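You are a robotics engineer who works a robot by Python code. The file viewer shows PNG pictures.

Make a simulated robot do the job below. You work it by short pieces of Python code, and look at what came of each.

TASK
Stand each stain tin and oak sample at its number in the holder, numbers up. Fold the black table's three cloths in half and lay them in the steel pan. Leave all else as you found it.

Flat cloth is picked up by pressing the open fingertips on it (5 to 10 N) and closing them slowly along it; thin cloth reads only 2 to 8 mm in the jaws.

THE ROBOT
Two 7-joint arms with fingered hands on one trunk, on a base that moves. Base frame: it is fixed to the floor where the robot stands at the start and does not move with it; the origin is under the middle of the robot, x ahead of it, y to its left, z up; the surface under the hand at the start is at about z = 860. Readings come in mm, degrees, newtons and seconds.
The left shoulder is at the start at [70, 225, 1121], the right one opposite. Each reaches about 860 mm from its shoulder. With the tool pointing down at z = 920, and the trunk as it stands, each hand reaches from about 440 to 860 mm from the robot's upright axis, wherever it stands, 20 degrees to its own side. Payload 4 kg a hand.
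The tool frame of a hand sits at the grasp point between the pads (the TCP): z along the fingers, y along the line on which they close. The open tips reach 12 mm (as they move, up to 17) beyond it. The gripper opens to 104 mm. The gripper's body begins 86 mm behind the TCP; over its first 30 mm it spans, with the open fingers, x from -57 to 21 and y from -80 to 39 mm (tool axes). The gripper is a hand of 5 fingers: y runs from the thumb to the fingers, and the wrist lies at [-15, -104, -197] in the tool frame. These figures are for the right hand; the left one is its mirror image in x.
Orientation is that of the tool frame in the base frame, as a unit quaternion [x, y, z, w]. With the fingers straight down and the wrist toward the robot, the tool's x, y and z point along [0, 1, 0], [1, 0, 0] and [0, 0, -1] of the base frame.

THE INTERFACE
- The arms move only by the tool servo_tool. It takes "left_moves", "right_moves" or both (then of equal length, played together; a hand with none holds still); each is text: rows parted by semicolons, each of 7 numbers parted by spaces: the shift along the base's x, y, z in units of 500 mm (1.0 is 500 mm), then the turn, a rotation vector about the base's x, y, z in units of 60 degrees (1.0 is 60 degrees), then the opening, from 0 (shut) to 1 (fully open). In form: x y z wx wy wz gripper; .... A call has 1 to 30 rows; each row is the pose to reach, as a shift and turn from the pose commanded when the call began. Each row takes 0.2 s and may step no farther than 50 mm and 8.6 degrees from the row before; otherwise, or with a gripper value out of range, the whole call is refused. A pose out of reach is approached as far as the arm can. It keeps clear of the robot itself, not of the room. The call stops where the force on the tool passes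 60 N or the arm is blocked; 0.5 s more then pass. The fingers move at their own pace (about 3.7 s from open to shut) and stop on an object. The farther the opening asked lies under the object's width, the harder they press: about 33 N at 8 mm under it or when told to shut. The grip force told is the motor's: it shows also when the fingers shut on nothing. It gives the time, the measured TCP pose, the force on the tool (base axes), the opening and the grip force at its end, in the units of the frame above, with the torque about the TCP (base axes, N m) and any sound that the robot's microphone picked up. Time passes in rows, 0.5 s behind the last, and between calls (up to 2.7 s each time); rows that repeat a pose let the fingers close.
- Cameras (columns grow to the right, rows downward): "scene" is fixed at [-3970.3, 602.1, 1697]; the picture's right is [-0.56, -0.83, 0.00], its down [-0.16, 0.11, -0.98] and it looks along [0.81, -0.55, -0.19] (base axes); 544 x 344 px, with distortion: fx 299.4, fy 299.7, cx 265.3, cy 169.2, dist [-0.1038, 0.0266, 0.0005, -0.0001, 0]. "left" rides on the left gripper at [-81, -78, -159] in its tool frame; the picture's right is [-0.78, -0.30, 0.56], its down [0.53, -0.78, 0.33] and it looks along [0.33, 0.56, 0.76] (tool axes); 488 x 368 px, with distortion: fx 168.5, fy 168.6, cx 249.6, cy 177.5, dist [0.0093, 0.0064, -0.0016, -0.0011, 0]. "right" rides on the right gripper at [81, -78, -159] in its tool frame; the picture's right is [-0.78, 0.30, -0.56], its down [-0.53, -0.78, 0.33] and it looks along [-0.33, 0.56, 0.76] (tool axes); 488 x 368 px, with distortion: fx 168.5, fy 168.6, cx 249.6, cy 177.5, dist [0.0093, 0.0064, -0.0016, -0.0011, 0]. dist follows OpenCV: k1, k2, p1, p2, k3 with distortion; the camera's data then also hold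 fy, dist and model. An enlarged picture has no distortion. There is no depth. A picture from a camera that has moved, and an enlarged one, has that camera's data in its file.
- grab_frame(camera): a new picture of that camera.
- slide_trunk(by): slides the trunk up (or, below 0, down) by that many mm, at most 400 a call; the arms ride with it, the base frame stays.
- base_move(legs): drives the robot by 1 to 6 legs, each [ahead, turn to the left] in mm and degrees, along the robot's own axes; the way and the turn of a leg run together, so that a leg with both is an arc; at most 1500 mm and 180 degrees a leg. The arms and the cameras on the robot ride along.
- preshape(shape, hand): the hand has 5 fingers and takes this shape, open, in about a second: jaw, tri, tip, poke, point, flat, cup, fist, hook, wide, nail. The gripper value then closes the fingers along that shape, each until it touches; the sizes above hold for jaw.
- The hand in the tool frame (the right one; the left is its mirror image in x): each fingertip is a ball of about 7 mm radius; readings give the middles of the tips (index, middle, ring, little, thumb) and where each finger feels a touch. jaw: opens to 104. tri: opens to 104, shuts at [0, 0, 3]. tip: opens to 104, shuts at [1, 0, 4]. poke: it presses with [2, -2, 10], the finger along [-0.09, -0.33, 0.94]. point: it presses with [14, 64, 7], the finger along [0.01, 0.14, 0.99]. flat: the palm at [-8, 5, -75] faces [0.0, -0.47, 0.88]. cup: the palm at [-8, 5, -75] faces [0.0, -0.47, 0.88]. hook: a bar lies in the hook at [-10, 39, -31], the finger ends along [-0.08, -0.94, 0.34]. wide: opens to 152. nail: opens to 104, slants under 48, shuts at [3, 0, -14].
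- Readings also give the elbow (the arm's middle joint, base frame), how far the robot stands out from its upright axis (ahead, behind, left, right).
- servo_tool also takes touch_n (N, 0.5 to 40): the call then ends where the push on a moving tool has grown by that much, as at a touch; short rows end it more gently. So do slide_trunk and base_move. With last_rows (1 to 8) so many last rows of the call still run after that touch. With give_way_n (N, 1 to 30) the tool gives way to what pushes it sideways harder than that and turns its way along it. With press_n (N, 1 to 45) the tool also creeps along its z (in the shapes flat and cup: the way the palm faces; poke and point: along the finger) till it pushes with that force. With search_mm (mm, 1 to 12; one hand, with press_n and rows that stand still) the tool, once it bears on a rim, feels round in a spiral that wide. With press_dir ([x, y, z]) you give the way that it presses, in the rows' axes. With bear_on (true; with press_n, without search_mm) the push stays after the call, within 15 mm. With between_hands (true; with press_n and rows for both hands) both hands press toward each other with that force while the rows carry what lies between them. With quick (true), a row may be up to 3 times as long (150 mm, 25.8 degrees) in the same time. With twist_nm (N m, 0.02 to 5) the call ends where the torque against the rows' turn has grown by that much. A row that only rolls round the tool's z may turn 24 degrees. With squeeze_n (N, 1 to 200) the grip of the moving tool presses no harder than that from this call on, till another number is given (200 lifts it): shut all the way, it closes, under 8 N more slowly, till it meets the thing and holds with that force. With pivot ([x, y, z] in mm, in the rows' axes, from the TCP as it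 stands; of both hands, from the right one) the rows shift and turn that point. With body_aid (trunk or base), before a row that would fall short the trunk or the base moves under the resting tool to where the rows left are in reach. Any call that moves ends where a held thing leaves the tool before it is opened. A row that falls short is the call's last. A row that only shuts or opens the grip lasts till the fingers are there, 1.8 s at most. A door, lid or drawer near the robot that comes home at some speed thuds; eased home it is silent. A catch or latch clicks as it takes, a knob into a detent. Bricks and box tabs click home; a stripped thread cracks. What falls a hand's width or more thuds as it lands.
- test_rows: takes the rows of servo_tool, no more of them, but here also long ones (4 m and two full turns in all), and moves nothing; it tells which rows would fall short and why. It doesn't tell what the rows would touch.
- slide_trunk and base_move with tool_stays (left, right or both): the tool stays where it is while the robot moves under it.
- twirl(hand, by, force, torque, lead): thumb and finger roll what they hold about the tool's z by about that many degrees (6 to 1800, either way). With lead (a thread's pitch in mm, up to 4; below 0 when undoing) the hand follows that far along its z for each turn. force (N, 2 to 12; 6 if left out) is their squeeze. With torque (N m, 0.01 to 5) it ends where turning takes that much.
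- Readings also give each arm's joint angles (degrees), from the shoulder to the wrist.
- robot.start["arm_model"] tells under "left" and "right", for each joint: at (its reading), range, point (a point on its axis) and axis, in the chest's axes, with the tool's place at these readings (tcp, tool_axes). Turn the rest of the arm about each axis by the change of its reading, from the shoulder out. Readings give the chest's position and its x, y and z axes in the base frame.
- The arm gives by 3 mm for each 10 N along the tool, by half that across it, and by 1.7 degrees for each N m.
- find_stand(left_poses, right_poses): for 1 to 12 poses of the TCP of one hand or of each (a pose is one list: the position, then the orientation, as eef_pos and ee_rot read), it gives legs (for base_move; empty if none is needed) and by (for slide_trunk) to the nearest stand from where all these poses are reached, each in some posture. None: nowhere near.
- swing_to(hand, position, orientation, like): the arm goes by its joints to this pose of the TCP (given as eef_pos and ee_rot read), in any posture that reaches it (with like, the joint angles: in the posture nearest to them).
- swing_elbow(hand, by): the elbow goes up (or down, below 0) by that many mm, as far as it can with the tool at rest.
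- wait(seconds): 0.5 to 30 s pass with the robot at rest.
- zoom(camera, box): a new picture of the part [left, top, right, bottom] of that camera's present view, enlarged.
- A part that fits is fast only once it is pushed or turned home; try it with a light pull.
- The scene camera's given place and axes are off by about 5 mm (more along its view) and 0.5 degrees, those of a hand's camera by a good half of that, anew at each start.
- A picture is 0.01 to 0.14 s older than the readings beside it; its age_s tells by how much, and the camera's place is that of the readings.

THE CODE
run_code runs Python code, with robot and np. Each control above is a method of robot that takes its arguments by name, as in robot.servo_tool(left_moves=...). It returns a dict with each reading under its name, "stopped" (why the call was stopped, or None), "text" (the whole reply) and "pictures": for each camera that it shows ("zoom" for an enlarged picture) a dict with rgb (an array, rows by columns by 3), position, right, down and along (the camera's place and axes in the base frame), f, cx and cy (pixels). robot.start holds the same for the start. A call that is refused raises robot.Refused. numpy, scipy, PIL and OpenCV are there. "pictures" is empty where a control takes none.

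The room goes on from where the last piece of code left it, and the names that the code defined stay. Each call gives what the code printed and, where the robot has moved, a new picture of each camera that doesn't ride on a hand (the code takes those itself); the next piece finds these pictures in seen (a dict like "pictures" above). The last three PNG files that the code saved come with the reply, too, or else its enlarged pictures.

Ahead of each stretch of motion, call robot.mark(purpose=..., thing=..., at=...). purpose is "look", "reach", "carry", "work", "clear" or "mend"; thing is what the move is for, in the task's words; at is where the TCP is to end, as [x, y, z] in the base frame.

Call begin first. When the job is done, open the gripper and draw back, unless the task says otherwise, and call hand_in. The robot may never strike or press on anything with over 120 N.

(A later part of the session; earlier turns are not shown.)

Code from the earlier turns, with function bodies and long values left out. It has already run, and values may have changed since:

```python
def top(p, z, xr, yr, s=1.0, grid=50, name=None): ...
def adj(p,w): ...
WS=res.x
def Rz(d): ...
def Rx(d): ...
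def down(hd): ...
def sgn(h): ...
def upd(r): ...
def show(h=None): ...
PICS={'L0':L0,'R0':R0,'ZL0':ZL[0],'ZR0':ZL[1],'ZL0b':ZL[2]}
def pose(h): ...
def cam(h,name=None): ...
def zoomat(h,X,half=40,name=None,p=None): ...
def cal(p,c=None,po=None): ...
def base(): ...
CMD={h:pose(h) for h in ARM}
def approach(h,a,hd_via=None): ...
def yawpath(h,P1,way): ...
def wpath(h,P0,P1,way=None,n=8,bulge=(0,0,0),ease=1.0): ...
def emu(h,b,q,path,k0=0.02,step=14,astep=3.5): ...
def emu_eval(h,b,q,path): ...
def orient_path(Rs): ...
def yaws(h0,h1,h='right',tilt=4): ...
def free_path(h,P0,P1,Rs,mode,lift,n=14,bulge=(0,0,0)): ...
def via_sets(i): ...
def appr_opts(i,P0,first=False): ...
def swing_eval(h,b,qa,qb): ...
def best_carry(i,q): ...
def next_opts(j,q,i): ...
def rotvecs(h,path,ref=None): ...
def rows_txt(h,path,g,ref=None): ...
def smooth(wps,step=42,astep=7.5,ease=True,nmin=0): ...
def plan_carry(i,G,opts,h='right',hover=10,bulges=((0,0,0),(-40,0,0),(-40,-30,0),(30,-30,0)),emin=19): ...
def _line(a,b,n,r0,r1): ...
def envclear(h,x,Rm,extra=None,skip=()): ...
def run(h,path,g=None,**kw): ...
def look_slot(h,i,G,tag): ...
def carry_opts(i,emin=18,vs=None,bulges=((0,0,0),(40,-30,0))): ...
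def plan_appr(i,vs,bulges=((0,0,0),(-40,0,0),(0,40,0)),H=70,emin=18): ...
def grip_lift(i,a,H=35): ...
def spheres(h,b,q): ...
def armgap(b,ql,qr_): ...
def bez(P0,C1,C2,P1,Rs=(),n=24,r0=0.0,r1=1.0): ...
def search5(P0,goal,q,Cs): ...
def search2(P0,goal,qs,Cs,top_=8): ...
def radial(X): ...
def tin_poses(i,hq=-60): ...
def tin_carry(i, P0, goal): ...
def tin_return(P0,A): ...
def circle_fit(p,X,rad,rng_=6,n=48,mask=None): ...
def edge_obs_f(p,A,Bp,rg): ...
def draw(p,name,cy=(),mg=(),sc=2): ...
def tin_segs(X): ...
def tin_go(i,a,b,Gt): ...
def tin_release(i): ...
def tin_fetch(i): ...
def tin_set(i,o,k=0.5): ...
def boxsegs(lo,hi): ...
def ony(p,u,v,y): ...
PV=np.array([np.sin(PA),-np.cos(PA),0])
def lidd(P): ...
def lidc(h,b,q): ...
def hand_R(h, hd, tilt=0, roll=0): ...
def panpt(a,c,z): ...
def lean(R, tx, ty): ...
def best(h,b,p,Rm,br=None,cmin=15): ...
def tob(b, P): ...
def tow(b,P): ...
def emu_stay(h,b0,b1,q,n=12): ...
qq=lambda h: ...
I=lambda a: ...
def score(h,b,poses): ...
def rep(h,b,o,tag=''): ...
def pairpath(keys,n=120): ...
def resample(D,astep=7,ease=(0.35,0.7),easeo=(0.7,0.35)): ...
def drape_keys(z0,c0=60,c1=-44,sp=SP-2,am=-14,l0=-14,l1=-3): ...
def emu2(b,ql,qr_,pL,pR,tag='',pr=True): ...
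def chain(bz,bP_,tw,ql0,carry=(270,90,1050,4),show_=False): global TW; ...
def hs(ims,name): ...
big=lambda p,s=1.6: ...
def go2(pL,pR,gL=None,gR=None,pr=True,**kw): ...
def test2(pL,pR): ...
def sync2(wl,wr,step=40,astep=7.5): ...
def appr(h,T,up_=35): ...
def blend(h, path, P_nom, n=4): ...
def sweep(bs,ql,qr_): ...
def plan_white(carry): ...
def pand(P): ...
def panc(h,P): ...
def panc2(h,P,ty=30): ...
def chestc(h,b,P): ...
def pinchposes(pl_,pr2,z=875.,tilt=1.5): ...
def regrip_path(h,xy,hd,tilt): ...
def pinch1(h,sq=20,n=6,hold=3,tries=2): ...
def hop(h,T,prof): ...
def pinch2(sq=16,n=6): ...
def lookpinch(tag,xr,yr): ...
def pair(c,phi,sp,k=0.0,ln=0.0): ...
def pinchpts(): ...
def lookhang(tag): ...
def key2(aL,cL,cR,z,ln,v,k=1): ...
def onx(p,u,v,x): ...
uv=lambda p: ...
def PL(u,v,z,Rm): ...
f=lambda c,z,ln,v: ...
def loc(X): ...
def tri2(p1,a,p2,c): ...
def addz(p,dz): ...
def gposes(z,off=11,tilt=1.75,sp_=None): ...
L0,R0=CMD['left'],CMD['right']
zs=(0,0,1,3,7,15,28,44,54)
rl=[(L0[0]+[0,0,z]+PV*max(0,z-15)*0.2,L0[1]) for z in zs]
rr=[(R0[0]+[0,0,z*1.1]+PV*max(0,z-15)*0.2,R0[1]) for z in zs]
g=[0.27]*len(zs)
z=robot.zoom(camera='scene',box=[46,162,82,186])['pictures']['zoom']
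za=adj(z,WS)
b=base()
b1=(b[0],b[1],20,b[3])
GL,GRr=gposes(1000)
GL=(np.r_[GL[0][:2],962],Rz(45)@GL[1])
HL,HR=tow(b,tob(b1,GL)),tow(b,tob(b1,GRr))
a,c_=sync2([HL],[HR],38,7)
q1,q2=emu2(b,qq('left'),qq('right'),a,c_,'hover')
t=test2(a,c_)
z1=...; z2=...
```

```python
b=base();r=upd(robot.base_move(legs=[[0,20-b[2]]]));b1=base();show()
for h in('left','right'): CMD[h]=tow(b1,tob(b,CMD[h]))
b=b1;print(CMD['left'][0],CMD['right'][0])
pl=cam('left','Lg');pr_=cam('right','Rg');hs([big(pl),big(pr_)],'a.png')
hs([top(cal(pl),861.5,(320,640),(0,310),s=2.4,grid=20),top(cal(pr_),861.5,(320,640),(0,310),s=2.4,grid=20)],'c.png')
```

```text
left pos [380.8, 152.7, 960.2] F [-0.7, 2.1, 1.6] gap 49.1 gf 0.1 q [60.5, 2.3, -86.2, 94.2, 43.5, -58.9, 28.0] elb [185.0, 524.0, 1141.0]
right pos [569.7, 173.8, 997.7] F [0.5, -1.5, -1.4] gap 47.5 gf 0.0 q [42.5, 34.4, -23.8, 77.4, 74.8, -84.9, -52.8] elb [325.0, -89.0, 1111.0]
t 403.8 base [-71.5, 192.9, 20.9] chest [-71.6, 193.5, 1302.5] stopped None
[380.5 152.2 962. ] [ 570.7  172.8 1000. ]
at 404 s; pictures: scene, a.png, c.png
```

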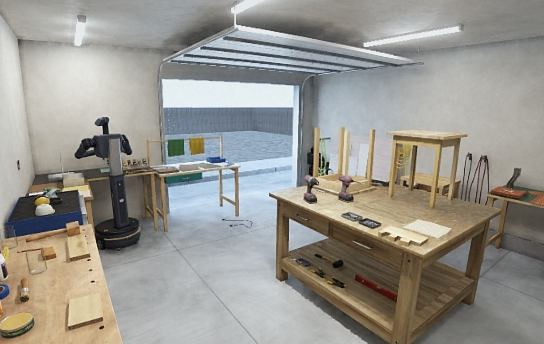

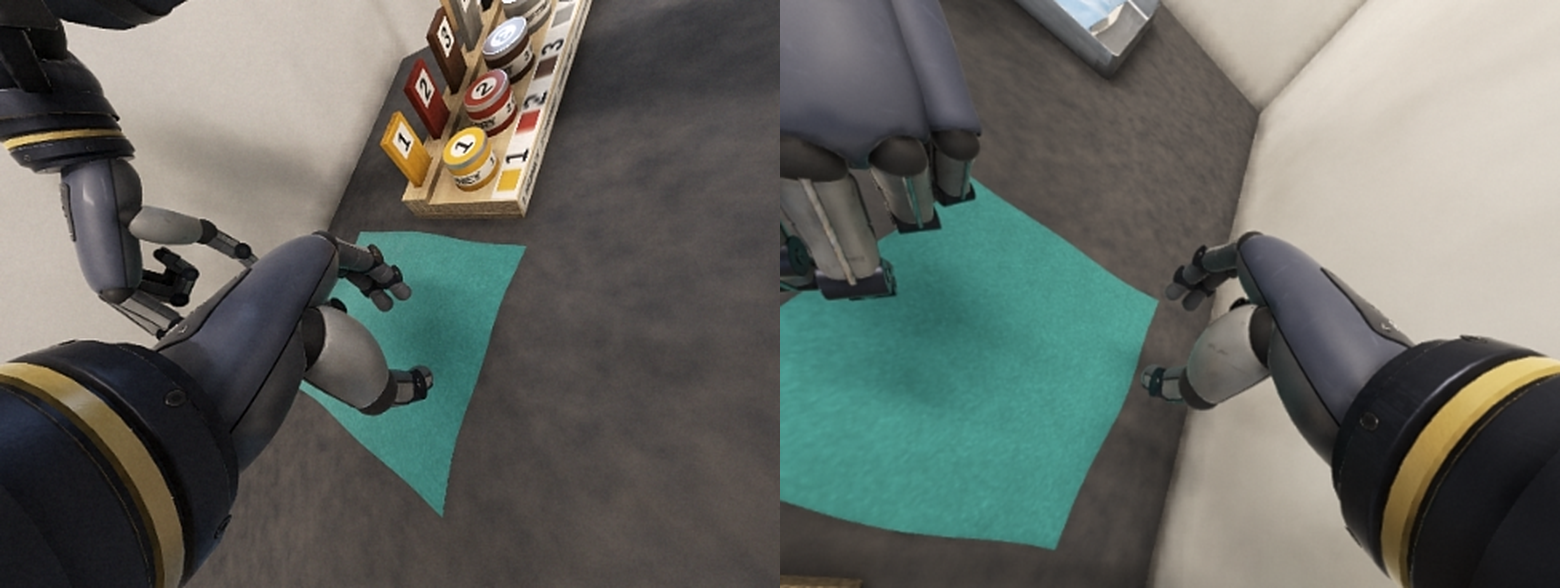

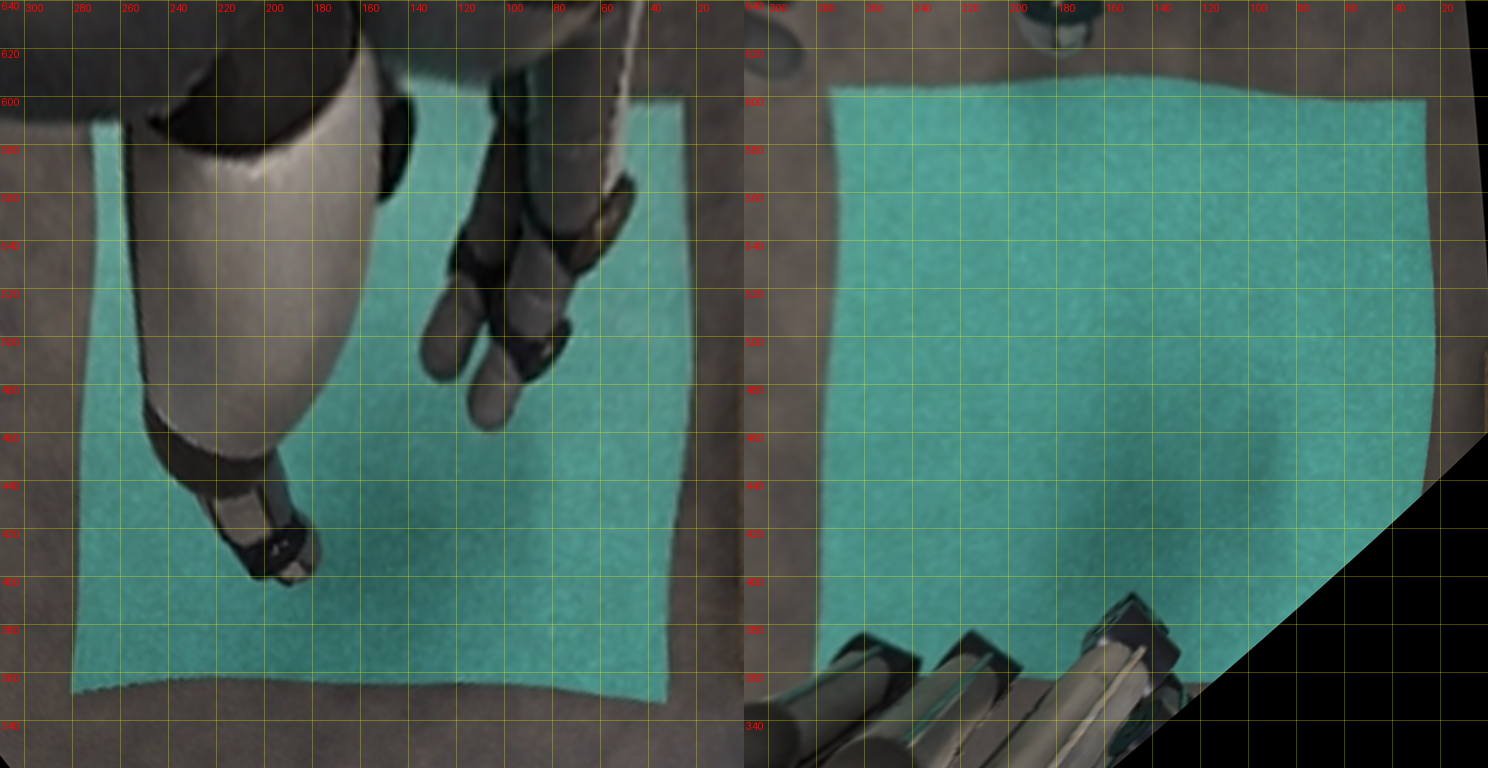

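```python
GC=np.array([482.,152.3,0]);gphi=-1.9;gsp=194
GL2,GR2=gposes(877,off=5,tilt=1.6);G1=gposes(897,off=5,tilt=1.6)
a,c_=sync2([G1[0],GL2],[G1[1],GR2],24,7)
q1,q2=emu2(b,qq('left'),qq('right'),a,c_,'down');t=test2(a,c_);print(len(a),t,[I(p[0]) for p in a],envclear('right',*GR2),envclear('left',*GL2))
if t.startswith('every'):
    robot.mark(purpose='reach',thing='green cloth',at=GL2[0].tolist())
    r=go2(a,c_,0.47,0.47)
    lookpinch('g0',(320,640),(0,310))
```

```text
down left err 0.9 mg 17 cl 78 lid 146 q [59, -6, -88, 63, 91, -54, -55] elb [193, 479, 1133]
down right err 0.1 mg 31 cl 57 lid 558 q [36, 31, -24, 63, 74, -74, -67] elb [305, -78, 1082]
   gap 87 min j4 [63, 63] min j2 [-6, 31]
9 every row is in reach [[381, 152, 957], [381, 152, 948], [382, 152, 939], [383, 151, 930], [383, 151, 921], [384, 151, 912], [385, 151, 903], [385, 151, 886], [385, 151, 877]] 4.163520493171859 4.163520493171859
left pos [385.0, 150.4, 875.2] F [-0.3, 0.6, 0.4] gap 49.4 gf 0.1 q [57.6, -5.5, -86.7, 62.4, 90.0, -54.8, -55.5] elb [189.9, 478.0, 1128.0]
right pos [577.7, 155.3, 874.4] F [-1.5, -2.0, -1.7] gap 47.8 gf 0.0 q [36.3, 30.7, -24.3, 62.7, 73.4, -74.0, -67.6] elb [304.0, -77.0, 1081.0]
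t 406.0 base [-71.5, 192.9, 20.9] chest [-71.7, 192.9, 1302.5] stopped None
["left joints allow a turn about the tool's z of: [30.0, -110.0]", "right joints allow a turn about the tool's z of: [120.0, -50.0]", 'stops so far: 1']
left [[-9.0, 31.4, 4.5], [8.6, 31.1, 3.3], [0.2, -33.1, 2.9]] [[375.1, 119.1, 871.8], [392.7, 119.0, 872.9], [386.2, 183.4, 871.2]]
right [[8.7, 31.8, 4.1], [-8.8, 30.4, 4.3], [-0.2, -32.4, 3.5]] [[570.0, 187.4, 871.1], [587.4, 185.5, 870.9], [576.9, 123.0, 870.1]]
at 406 s; pictures: scene, b.png, c.png, a.png
```

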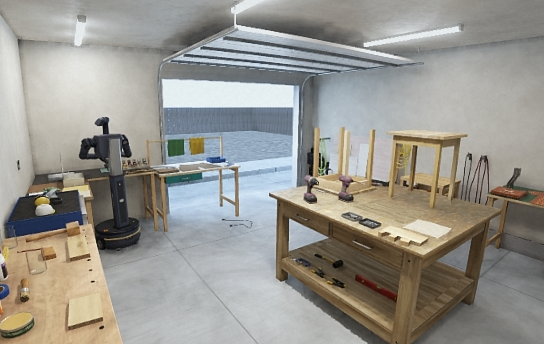

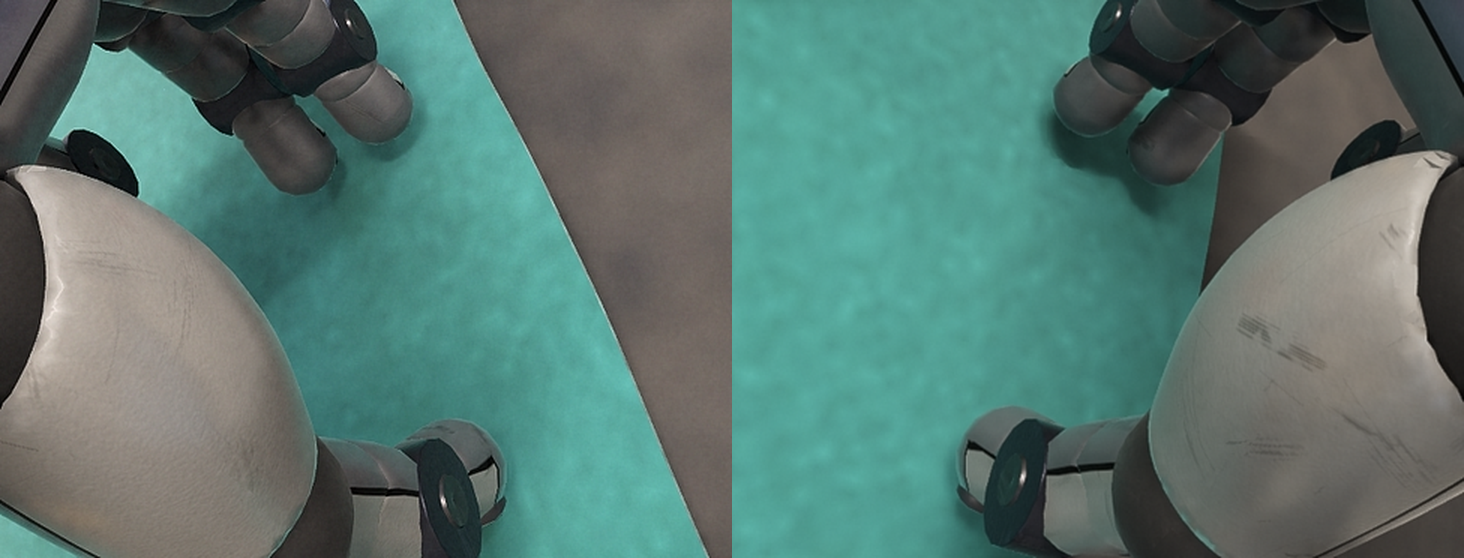

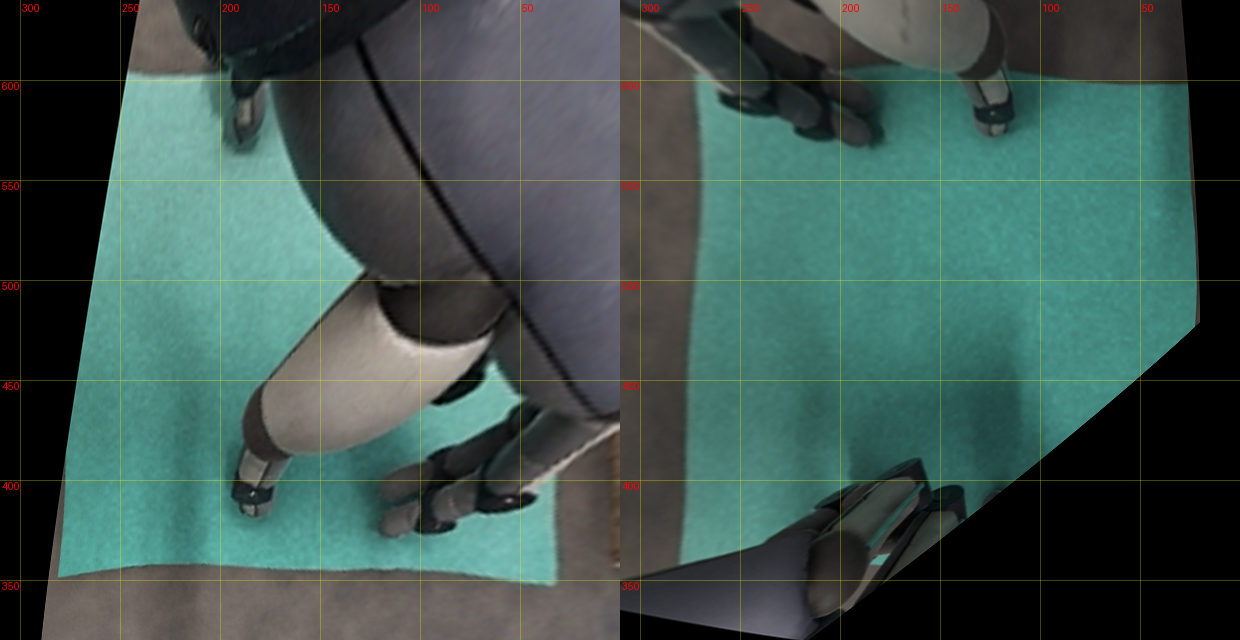

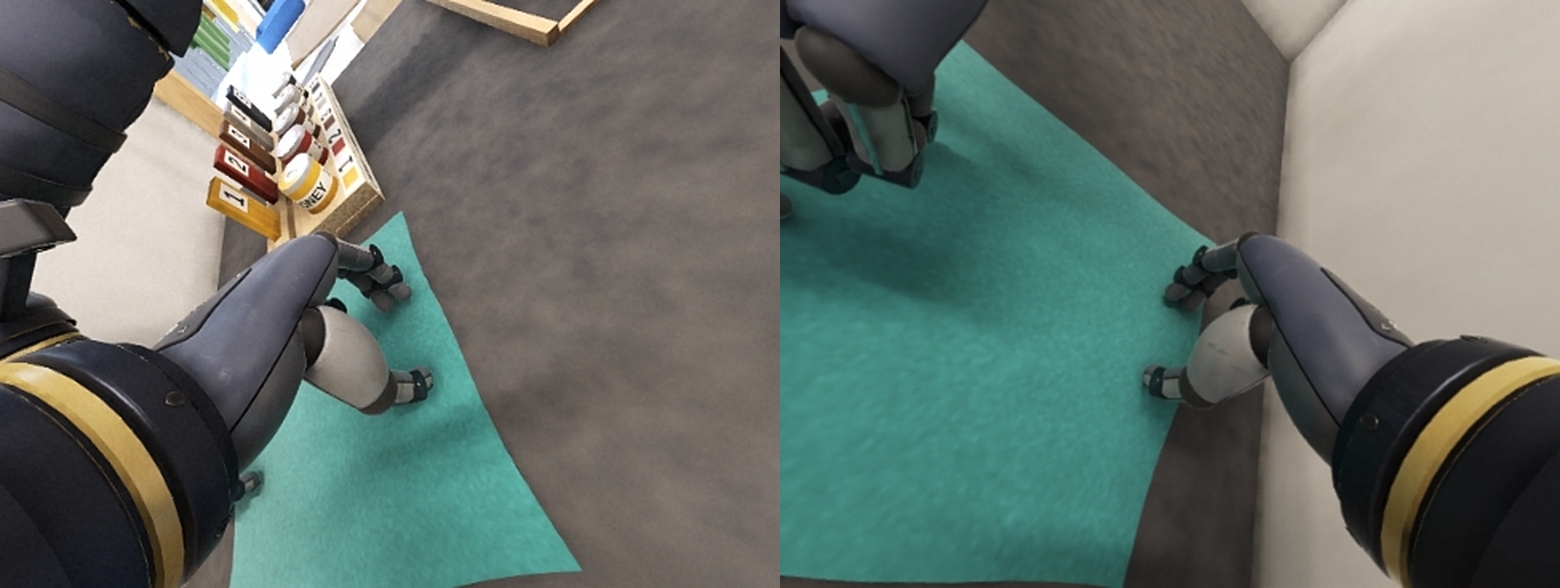

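```python
L,R=CMD['left'],CMD['right']
def hd_(P): d=P[1][:,1].copy();d[2]=0;return d/np.linalg.norm(d)
ss=[0,0,0,0,0.6,1.8,3.4,5,6.6,8.2,9.5,10.5,11,11]
pL=[(L[0]+hd_(L)*s-[0,0,1],L[1]) for s in ss];pR=[(R[0]+hd_(R)*s-[0,0,0.5],R[1]) for s in ss]
g=[0.47]*4+[0]*10
robot.mark(purpose='work',thing='green cloth',at=pL[-1][0].tolist())
r=go2(pL,pR,g,g,press_n=5.5,squeeze_n=15)
lookpinch('g1',(320,640),(0,310))
```

```text
left pos [384.6, 140.7, 871.0] F [-0.6, 3.4, 5.8] gap 0.0 gf 15.2 q [57.0, -7.3, -86.8, 60.5, 89.3, -54.5, -55.5] elb [190.0, 468.0, 1126.0]
right pos [578.1, 164.9, 870.5] F [-1.8, -5.1, 3.4] gap 0.0 gf 15.2 q [36.9, 29.4, -24.9, 61.5, 72.5, -73.3, -67.5] elb [306.0, -69.0, 1080.0]
t 412.1 base [-71.5, 192.9, 20.9] chest [-72.9, 193.0, 1302.4] stopped None
["left joints allow a turn about the tool's z of: [20.0, -100.0]", "right joints allow a turn about the tool's z of: [110.0, -40.0]", 'stops so far: 1']
left [[-7.8, -2.7, 2.3], [10.0, -7.1, 1.4], [-0.5, -10.9, 1.0]] [[376.9, 143.5, 868.6], [394.8, 147.5, 869.4], [384.4, 151.6, 869.7]]
right [[6.7, -4.4, 1.6], [-10.1, -7.9, -0.5], [1.4, -11.9, 1.2]] [[571.3, 160.8, 868.8], [587.9, 156.7, 870.8], [576.3, 153.1, 869.0]]
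at 412 s; pictures: scene, b.png, c.png, a.png
```

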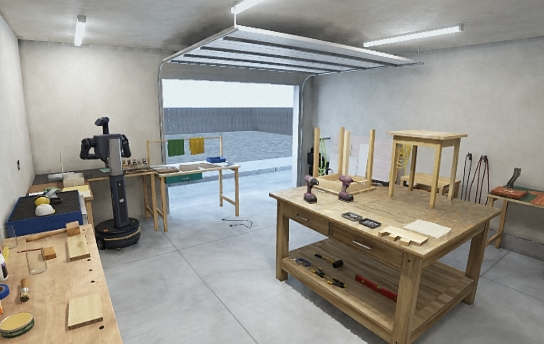

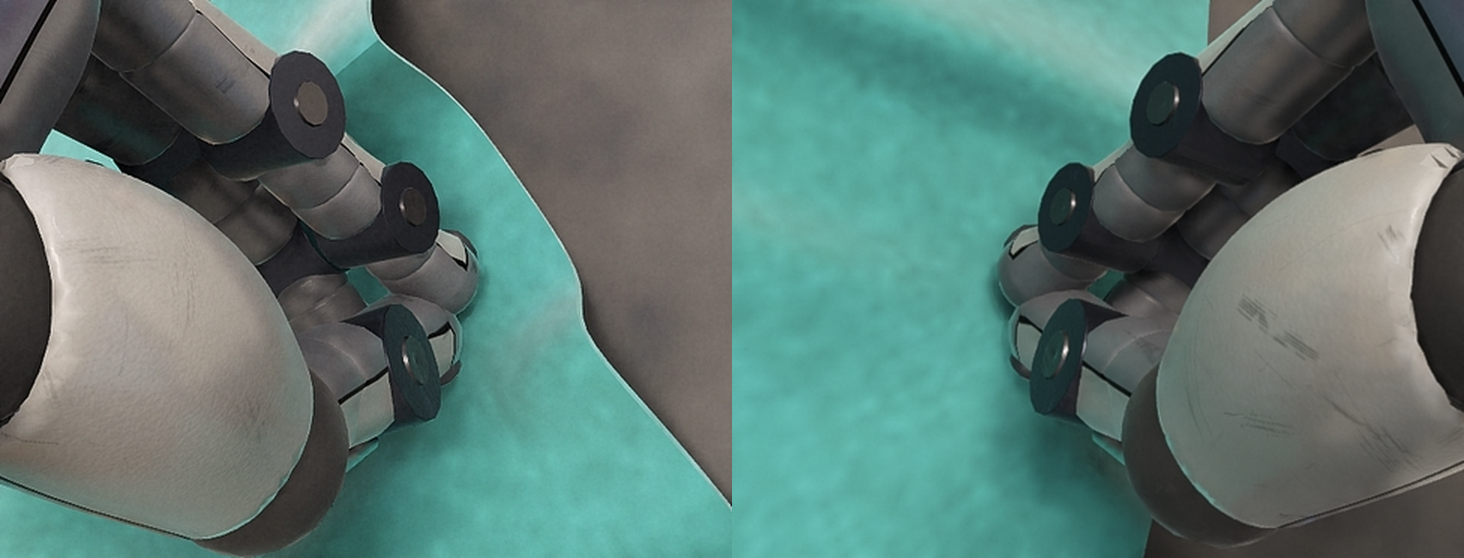

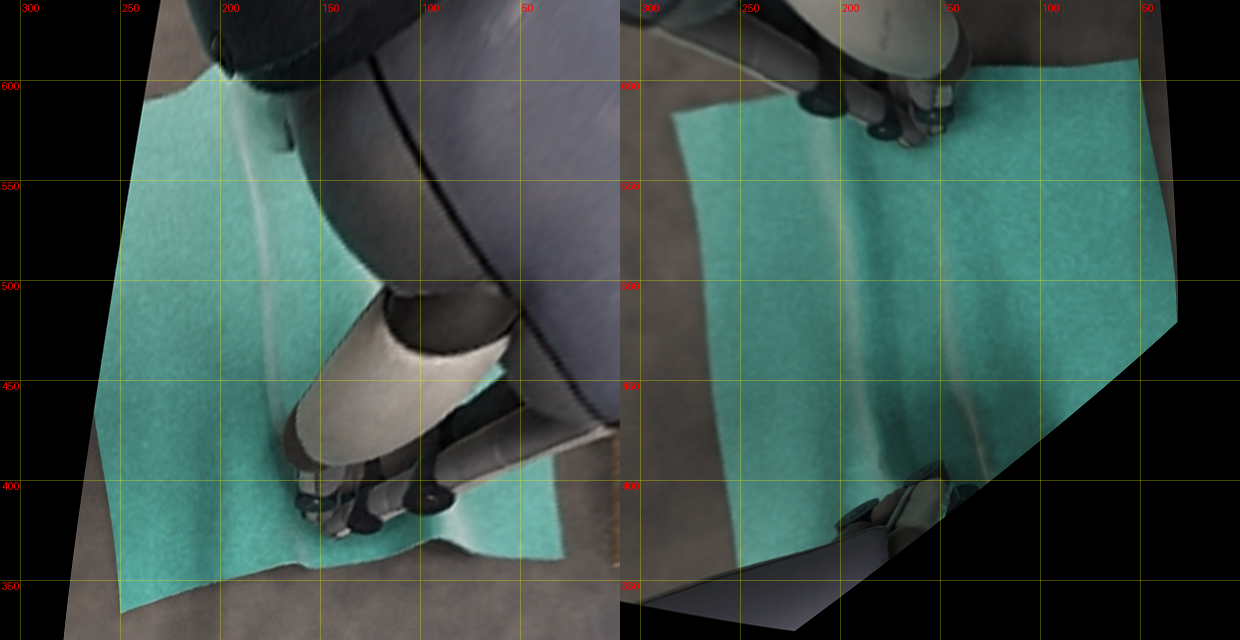

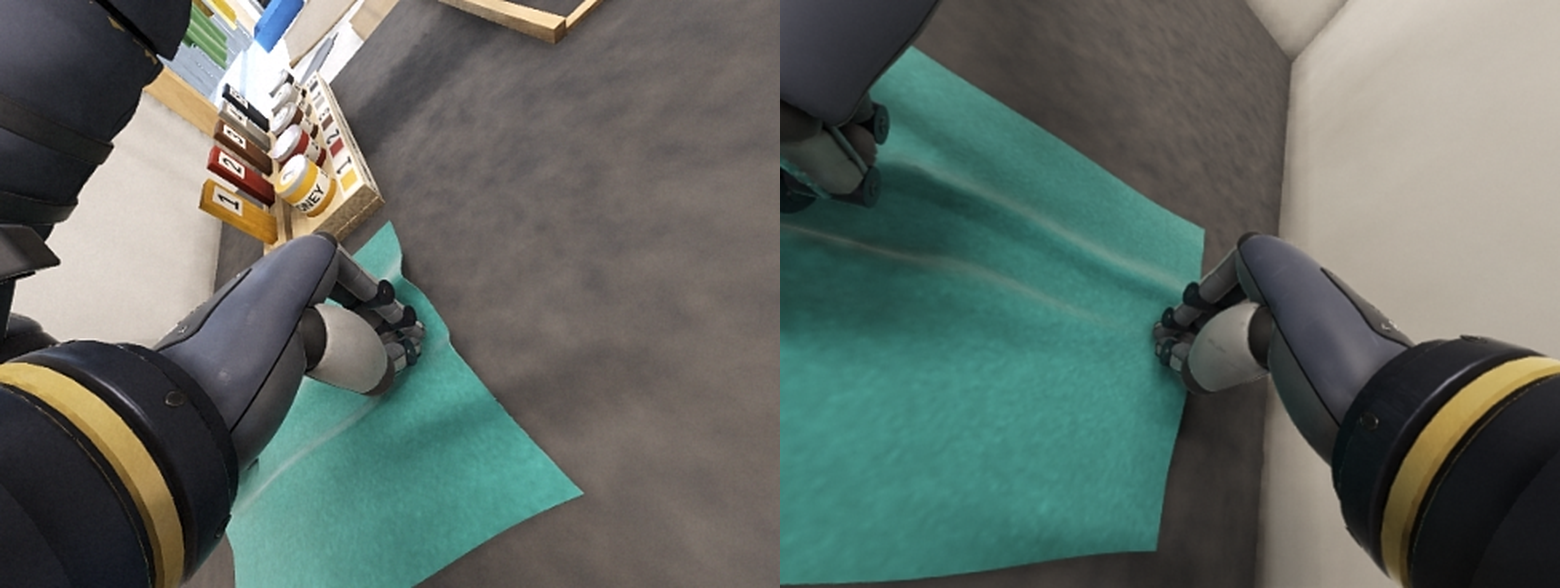

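```python
print(r['text'])
for h in('left','right'):
    p,Rm=pose(h);print(h,np.round(Rm,3).tolist(),'tilt',np.degrees(np.arcsin(Rm[2,1])),np.degrees(np.arcsin(Rm[2,0])))
```

```text
time: 412.1
left_eef_pos: [384.6, 140.7, 871.0]
left_ee_rot: [1.0, -0.014, 0.0, 0.015]
left_wrist_force: [-0.6, 3.4, 5.8]
left_moment: [0.02, 0.04, 0.21]
left_finger_gap: 0.0
left_finger_force: 15.2
left_shape: tri
left_fingertips: [[-7.8, -2.7, 2.3], [10.0, -7.1, 1.4], [25.3, -3.2, -66.0], [36.7, -5.2, -71.0], [-0.5, -10.9, 1.0]]
left_joint angles: [57.0, -7.3, -86.8, 60.5, 89.3, -54.5, -55.5]
left_elbow: [190.0, 468.0, 1126.0]
right_eef_pos: [578.1, 164.9, 870.5]
right_ee_rot: [0.016, 1.0, 0.011, 0.0]
right_wrist_force: [-1.8, -5.1, 3.4]
right_moment: [0.3, -0.17, 0.11]
right_finger_gap: 0.0
right_finger_force: 15.2
right_shape: tri
right_fingertips: [[6.7, -4.4, 1.6], [-10.1, -7.9, -0.5], [-24.7, -3.8, -65.0], [-35.9, -4.6, -69.9], [1.4, -11.9, 1.2]]
right_joint angles: [36.9, 29.4, -24.9, 61.5, 72.5, -73.3, -67.5]
right_elbow: [306.0, -69.0, 1080.0]
left joints allow a turn about the tool's z of: [20.0, -100.0]
right joints allow a turn about the tool's z of: [110.0, -40.0]
trunk travel left (down, up): [-798.0, 142.0]
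robot x, y, heading: [-71.5, 192.9, 20.9]
stands out: [660.0, 270.0, 310.0, 450.0]
chest position: [-72.9, 193.0, 1302.4]
chest axes: [[0.9341, 0.357, 0.0008], [-0.357, 0.9341, -0.0004], [-0.0009, 0.0, 1.0]]
stops so far: 1
left [[1.0, -0.028, -0.0], [-0.028, -0.999, -0.03], [0.0, 0.03, -1.0]] tilt 1.7184076541229318 0.024054101325729448
right [[-0.999, 0.032, 0.0], [0.032, 0.999, 0.022], [0.0, 0.022, -1.0]] tilt 1.2601337052859933 0.020160514290888488
at 412 s; pictures: none, as the robot has not moved
```

```python
GC=np.array([484.,153,0]);gphi=10;gsp=195
def gp2(z,pts,hds,off=(2,2),tilt=(0.7,0.7)):
    out=[]
    for p,hd,o,t in zip(pts,hds,off,tilt):
        d=np.array([np.cos(np.radians(hd)),np.sin(np.radians(hd)),0]);out.append((np.r_[p,z]+d*o,down(hd)@Rx(-t)))
    return out
pts=[(388,136),(580,170)];hds=(-85,96)
TL,TR=gp2(884,pts,hds)
prof=[(0,878),(0.1,884),(0.4,887),(0.7,888),(0.9,888),(1,887),(1,886),(1,885),(1,884)]
a=hop('left',TL,prof);c_=hop('right',TR,prof);g=[0]+[0.47]*8
t=test2(a,c_);print(t)
robot.mark(purpose='mend',thing='green cloth',at=TL[0].tolist())
r=go2(a,c_,g,g)
lookpinch('g2',(320,640),(0,310))
zl=zoomat('left',np.array([365,130,865.]),70,'g2l');zr=zoomat('right',np.array([590,170,865.]),70,'g2r');hs([big(zl,1.6),big(zr,1.6)],'b.png')
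```

```text
every row is in reach
left pos [388.4, 132.9, 882.8] F [0.7, 1.3, 2.6] gap 48.1 gf 0.0 q [58.2, -6.7, -87.8, 64.7, 84.0, -51.7, -43.1] elb [193.0, 472.0, 1132.0]
right pos [580.1, 173.2, 881.0] F [-0.6, -2.1, -1.4] gap 48.9 gf 0.2 q [41.3, 27.9, -26.8, 57.3, 73.7, -78.2, -74.1] elb [321.0, -55.0, 1092.0]
t 414.3 base [-71.5, 192.9, 20.9] chest [-71.5, 192.8, 1302.5] stopped None
["left joints allow a turn about the tool's z of: [20.0, -90.0]", "right joints allow a turn about the tool's z of: [110.0, -40.0]", 'stops so far: 1']
left [[-8.8, 31.1, 4.4], [8.8, 30.7, 4.2], [-0.1, -31.2, 3.0]] [[382.4, 101.1, 878.9], [399.9, 103.0, 879.1], [385.6, 163.9, 879.3]]
right [[8.6, 31.2, 4.1], [-8.5, 31.3, 3.6], [0.1, -33.1, 2.4]] [[568.4, 203.4, 877.3], [585.4, 205.3, 877.8], [583.4, 140.3, 878.1]]
at 414 s; pictures: scene, c.png, a.png, b.png
```

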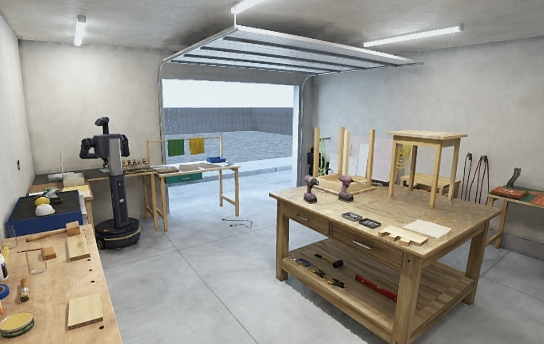

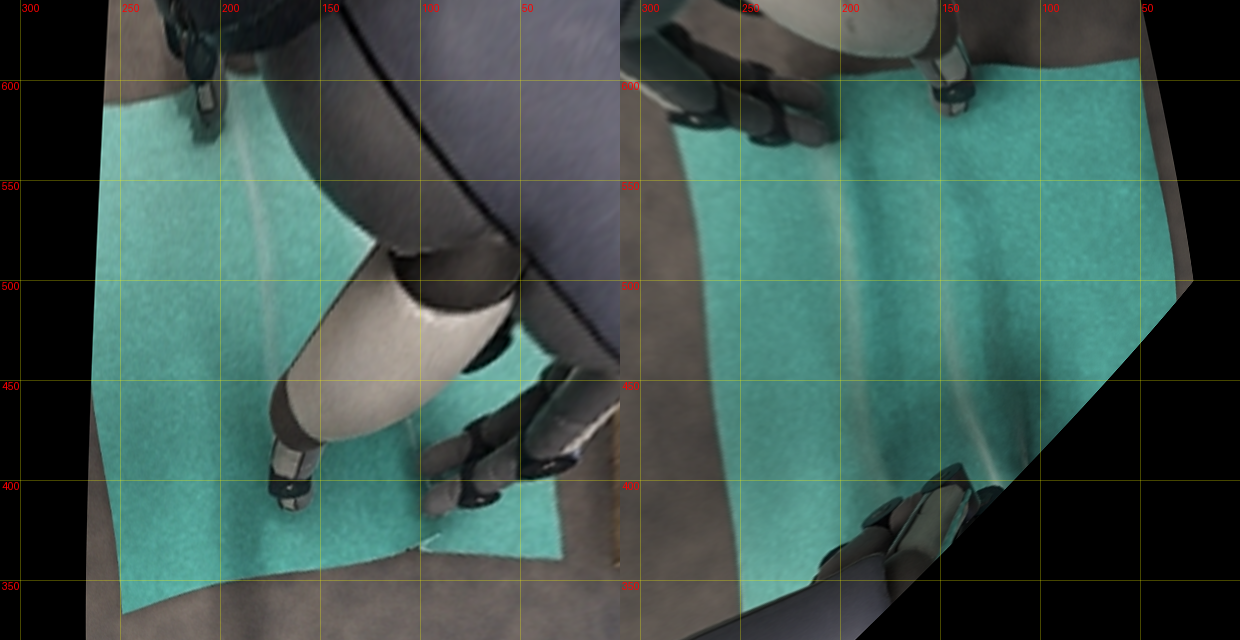

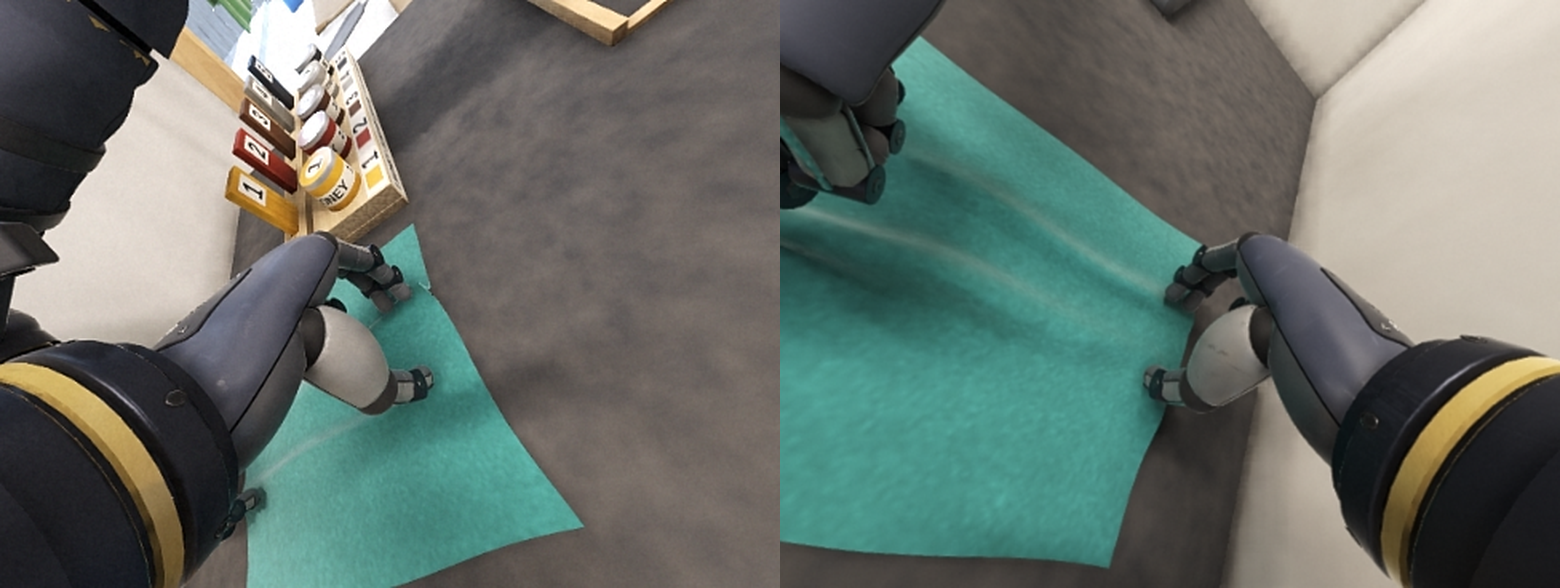

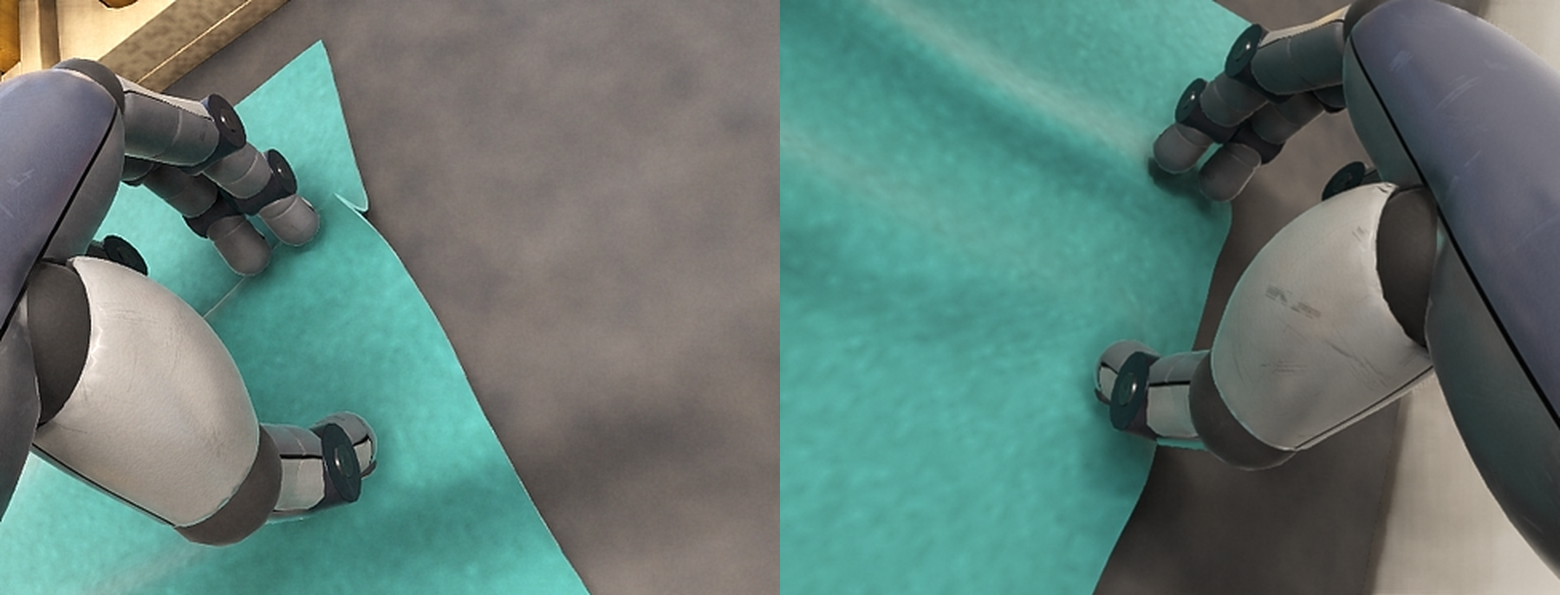

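```python
pts=[(388,134.5),(581,166.5)]
TL,TR=gp2(875.5,pts,hds,off=(0,0),tilt=(1.2,0.7))
m=lambda T,z:(np.r_[T[0][:2],z],T[1])
a=[m(TL,881),m(TL,877),TL];c_=[m(TR,881),m(TR,877),TR]
robot.mark(purpose='work',thing='green cloth',at=TL[0].tolist())
r=go2(a,c_,0.42,0.42,pr=False)
g=[0.42]*5+[0.2]*2
r=go2([TL]*7,[TR]*7,g,g,press_n=8,squeeze_n=16)
lookpinch('g3',(320,640),(0,310))
```

```text
left pos [388.5, 132.7, 871.0] F [1.3, 0.4, 9.4] gap 13.5 gf 1.0 q [56.7, -7.1, -87.7, 62.8, 83.9, -50.4, -45.4] elb [189.0, 469.0, 1125.0]
right pos [581.7, 170.2, 871.1] F [-0.4, -1.5, 8.8] gap 10.0 gf 1.3 q [41.3, 27.4, -26.5, 54.6, 74.0, -77.2, -76.6] elb [321.0, -52.0, 1091.0]
t 418.4 base [-71.4, 193.0, 20.9] chest [-73.5, 193.1, 1302.5] stopped None
['left_mean force: [0.79, 1.24, 6.69]', 'left_touch: [-, -, -, -, [-4.1, -10.5, 10.6]]', 'right_mean force: [-0.84, -2.07, 7.03]', "left joints allow a turn about the tool's z of: [20.0, -90.0]", "right joints allow a turn about the tool's z of: [110.0, -30.0]", 'stops so far: 1']
left [[-8.6, 9.7, 2.6], [8.5, 10.3, 2.8], [-1.0, -9.2, 1.4]] [[380.8, 122.2, 868.6], [397.9, 123.1, 868.5], [386.7, 141.7, 869.4]]
right [[8.2, 10.9, 2.9], [-9.1, 9.4, 2.9], [1.0, -5.8, 1.3]] [[572.4, 180.3, 868.4], [589.8, 180.5, 868.4], [581.3, 164.4, 869.7]]
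at 418 s; pictures: scene, b.png, c.png, a.png
```

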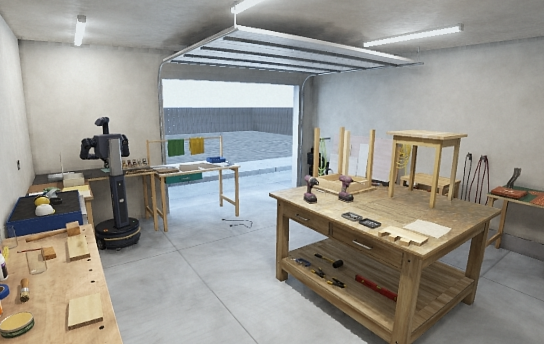

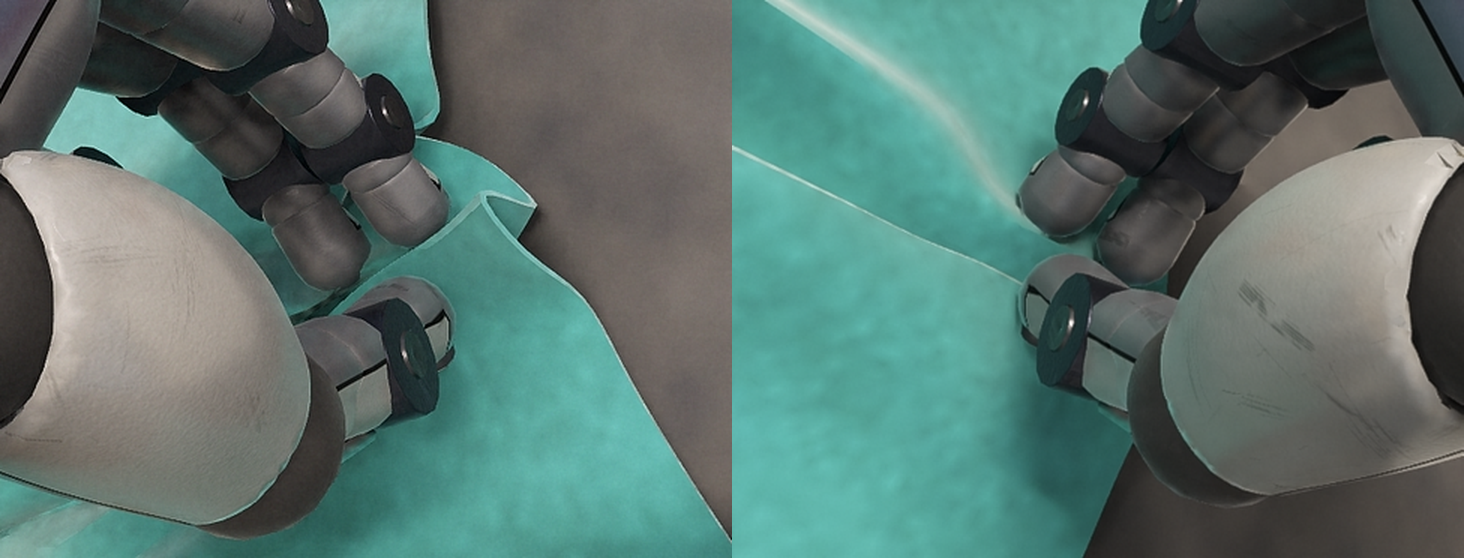

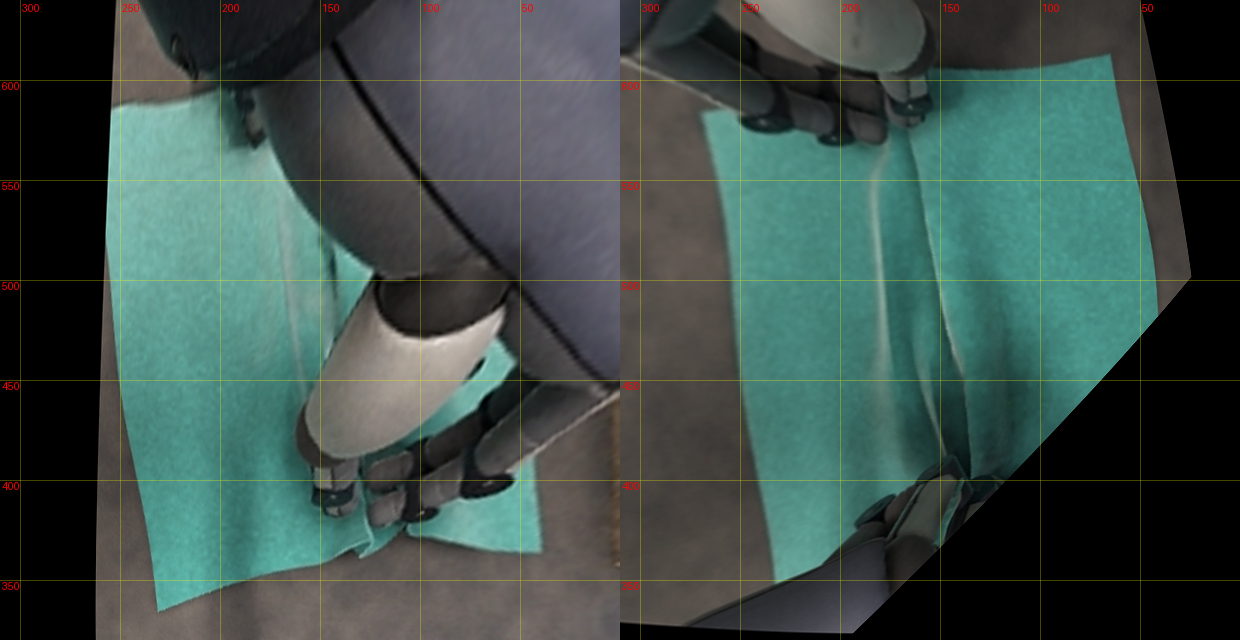

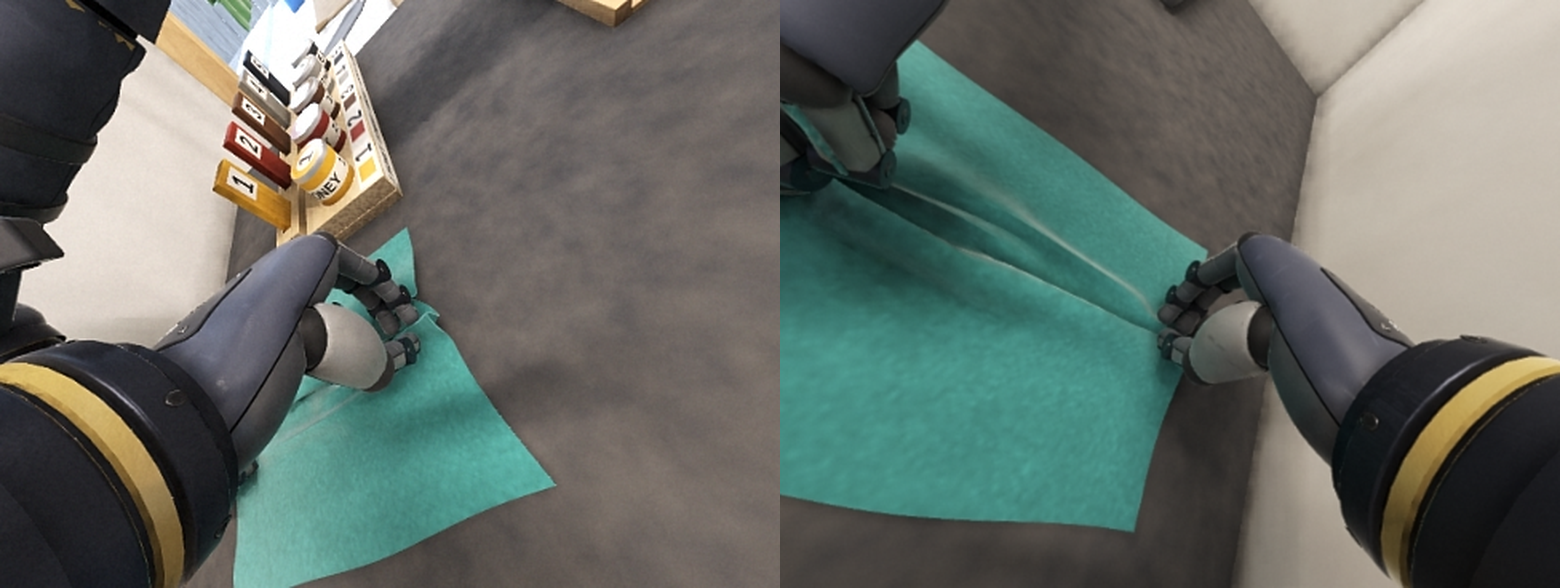

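```python
zl=zoomat('left',pose('left')[0]-[0,0,4],22);zr=zoomat('right',pose('right')[0]-[0,0,4],22);hs([big(zl,1.6),big(zr,1.6)],'a.png')
zl=zoomat('left',np.array([540,170,866.]),28);zr=zoomat('right',np.array([450,150,866.]),50);hs([big(zl,1.6),big(zr,1.6)],'b.png')
```

```text
at 418 s; pictures: a.png, b.png
```

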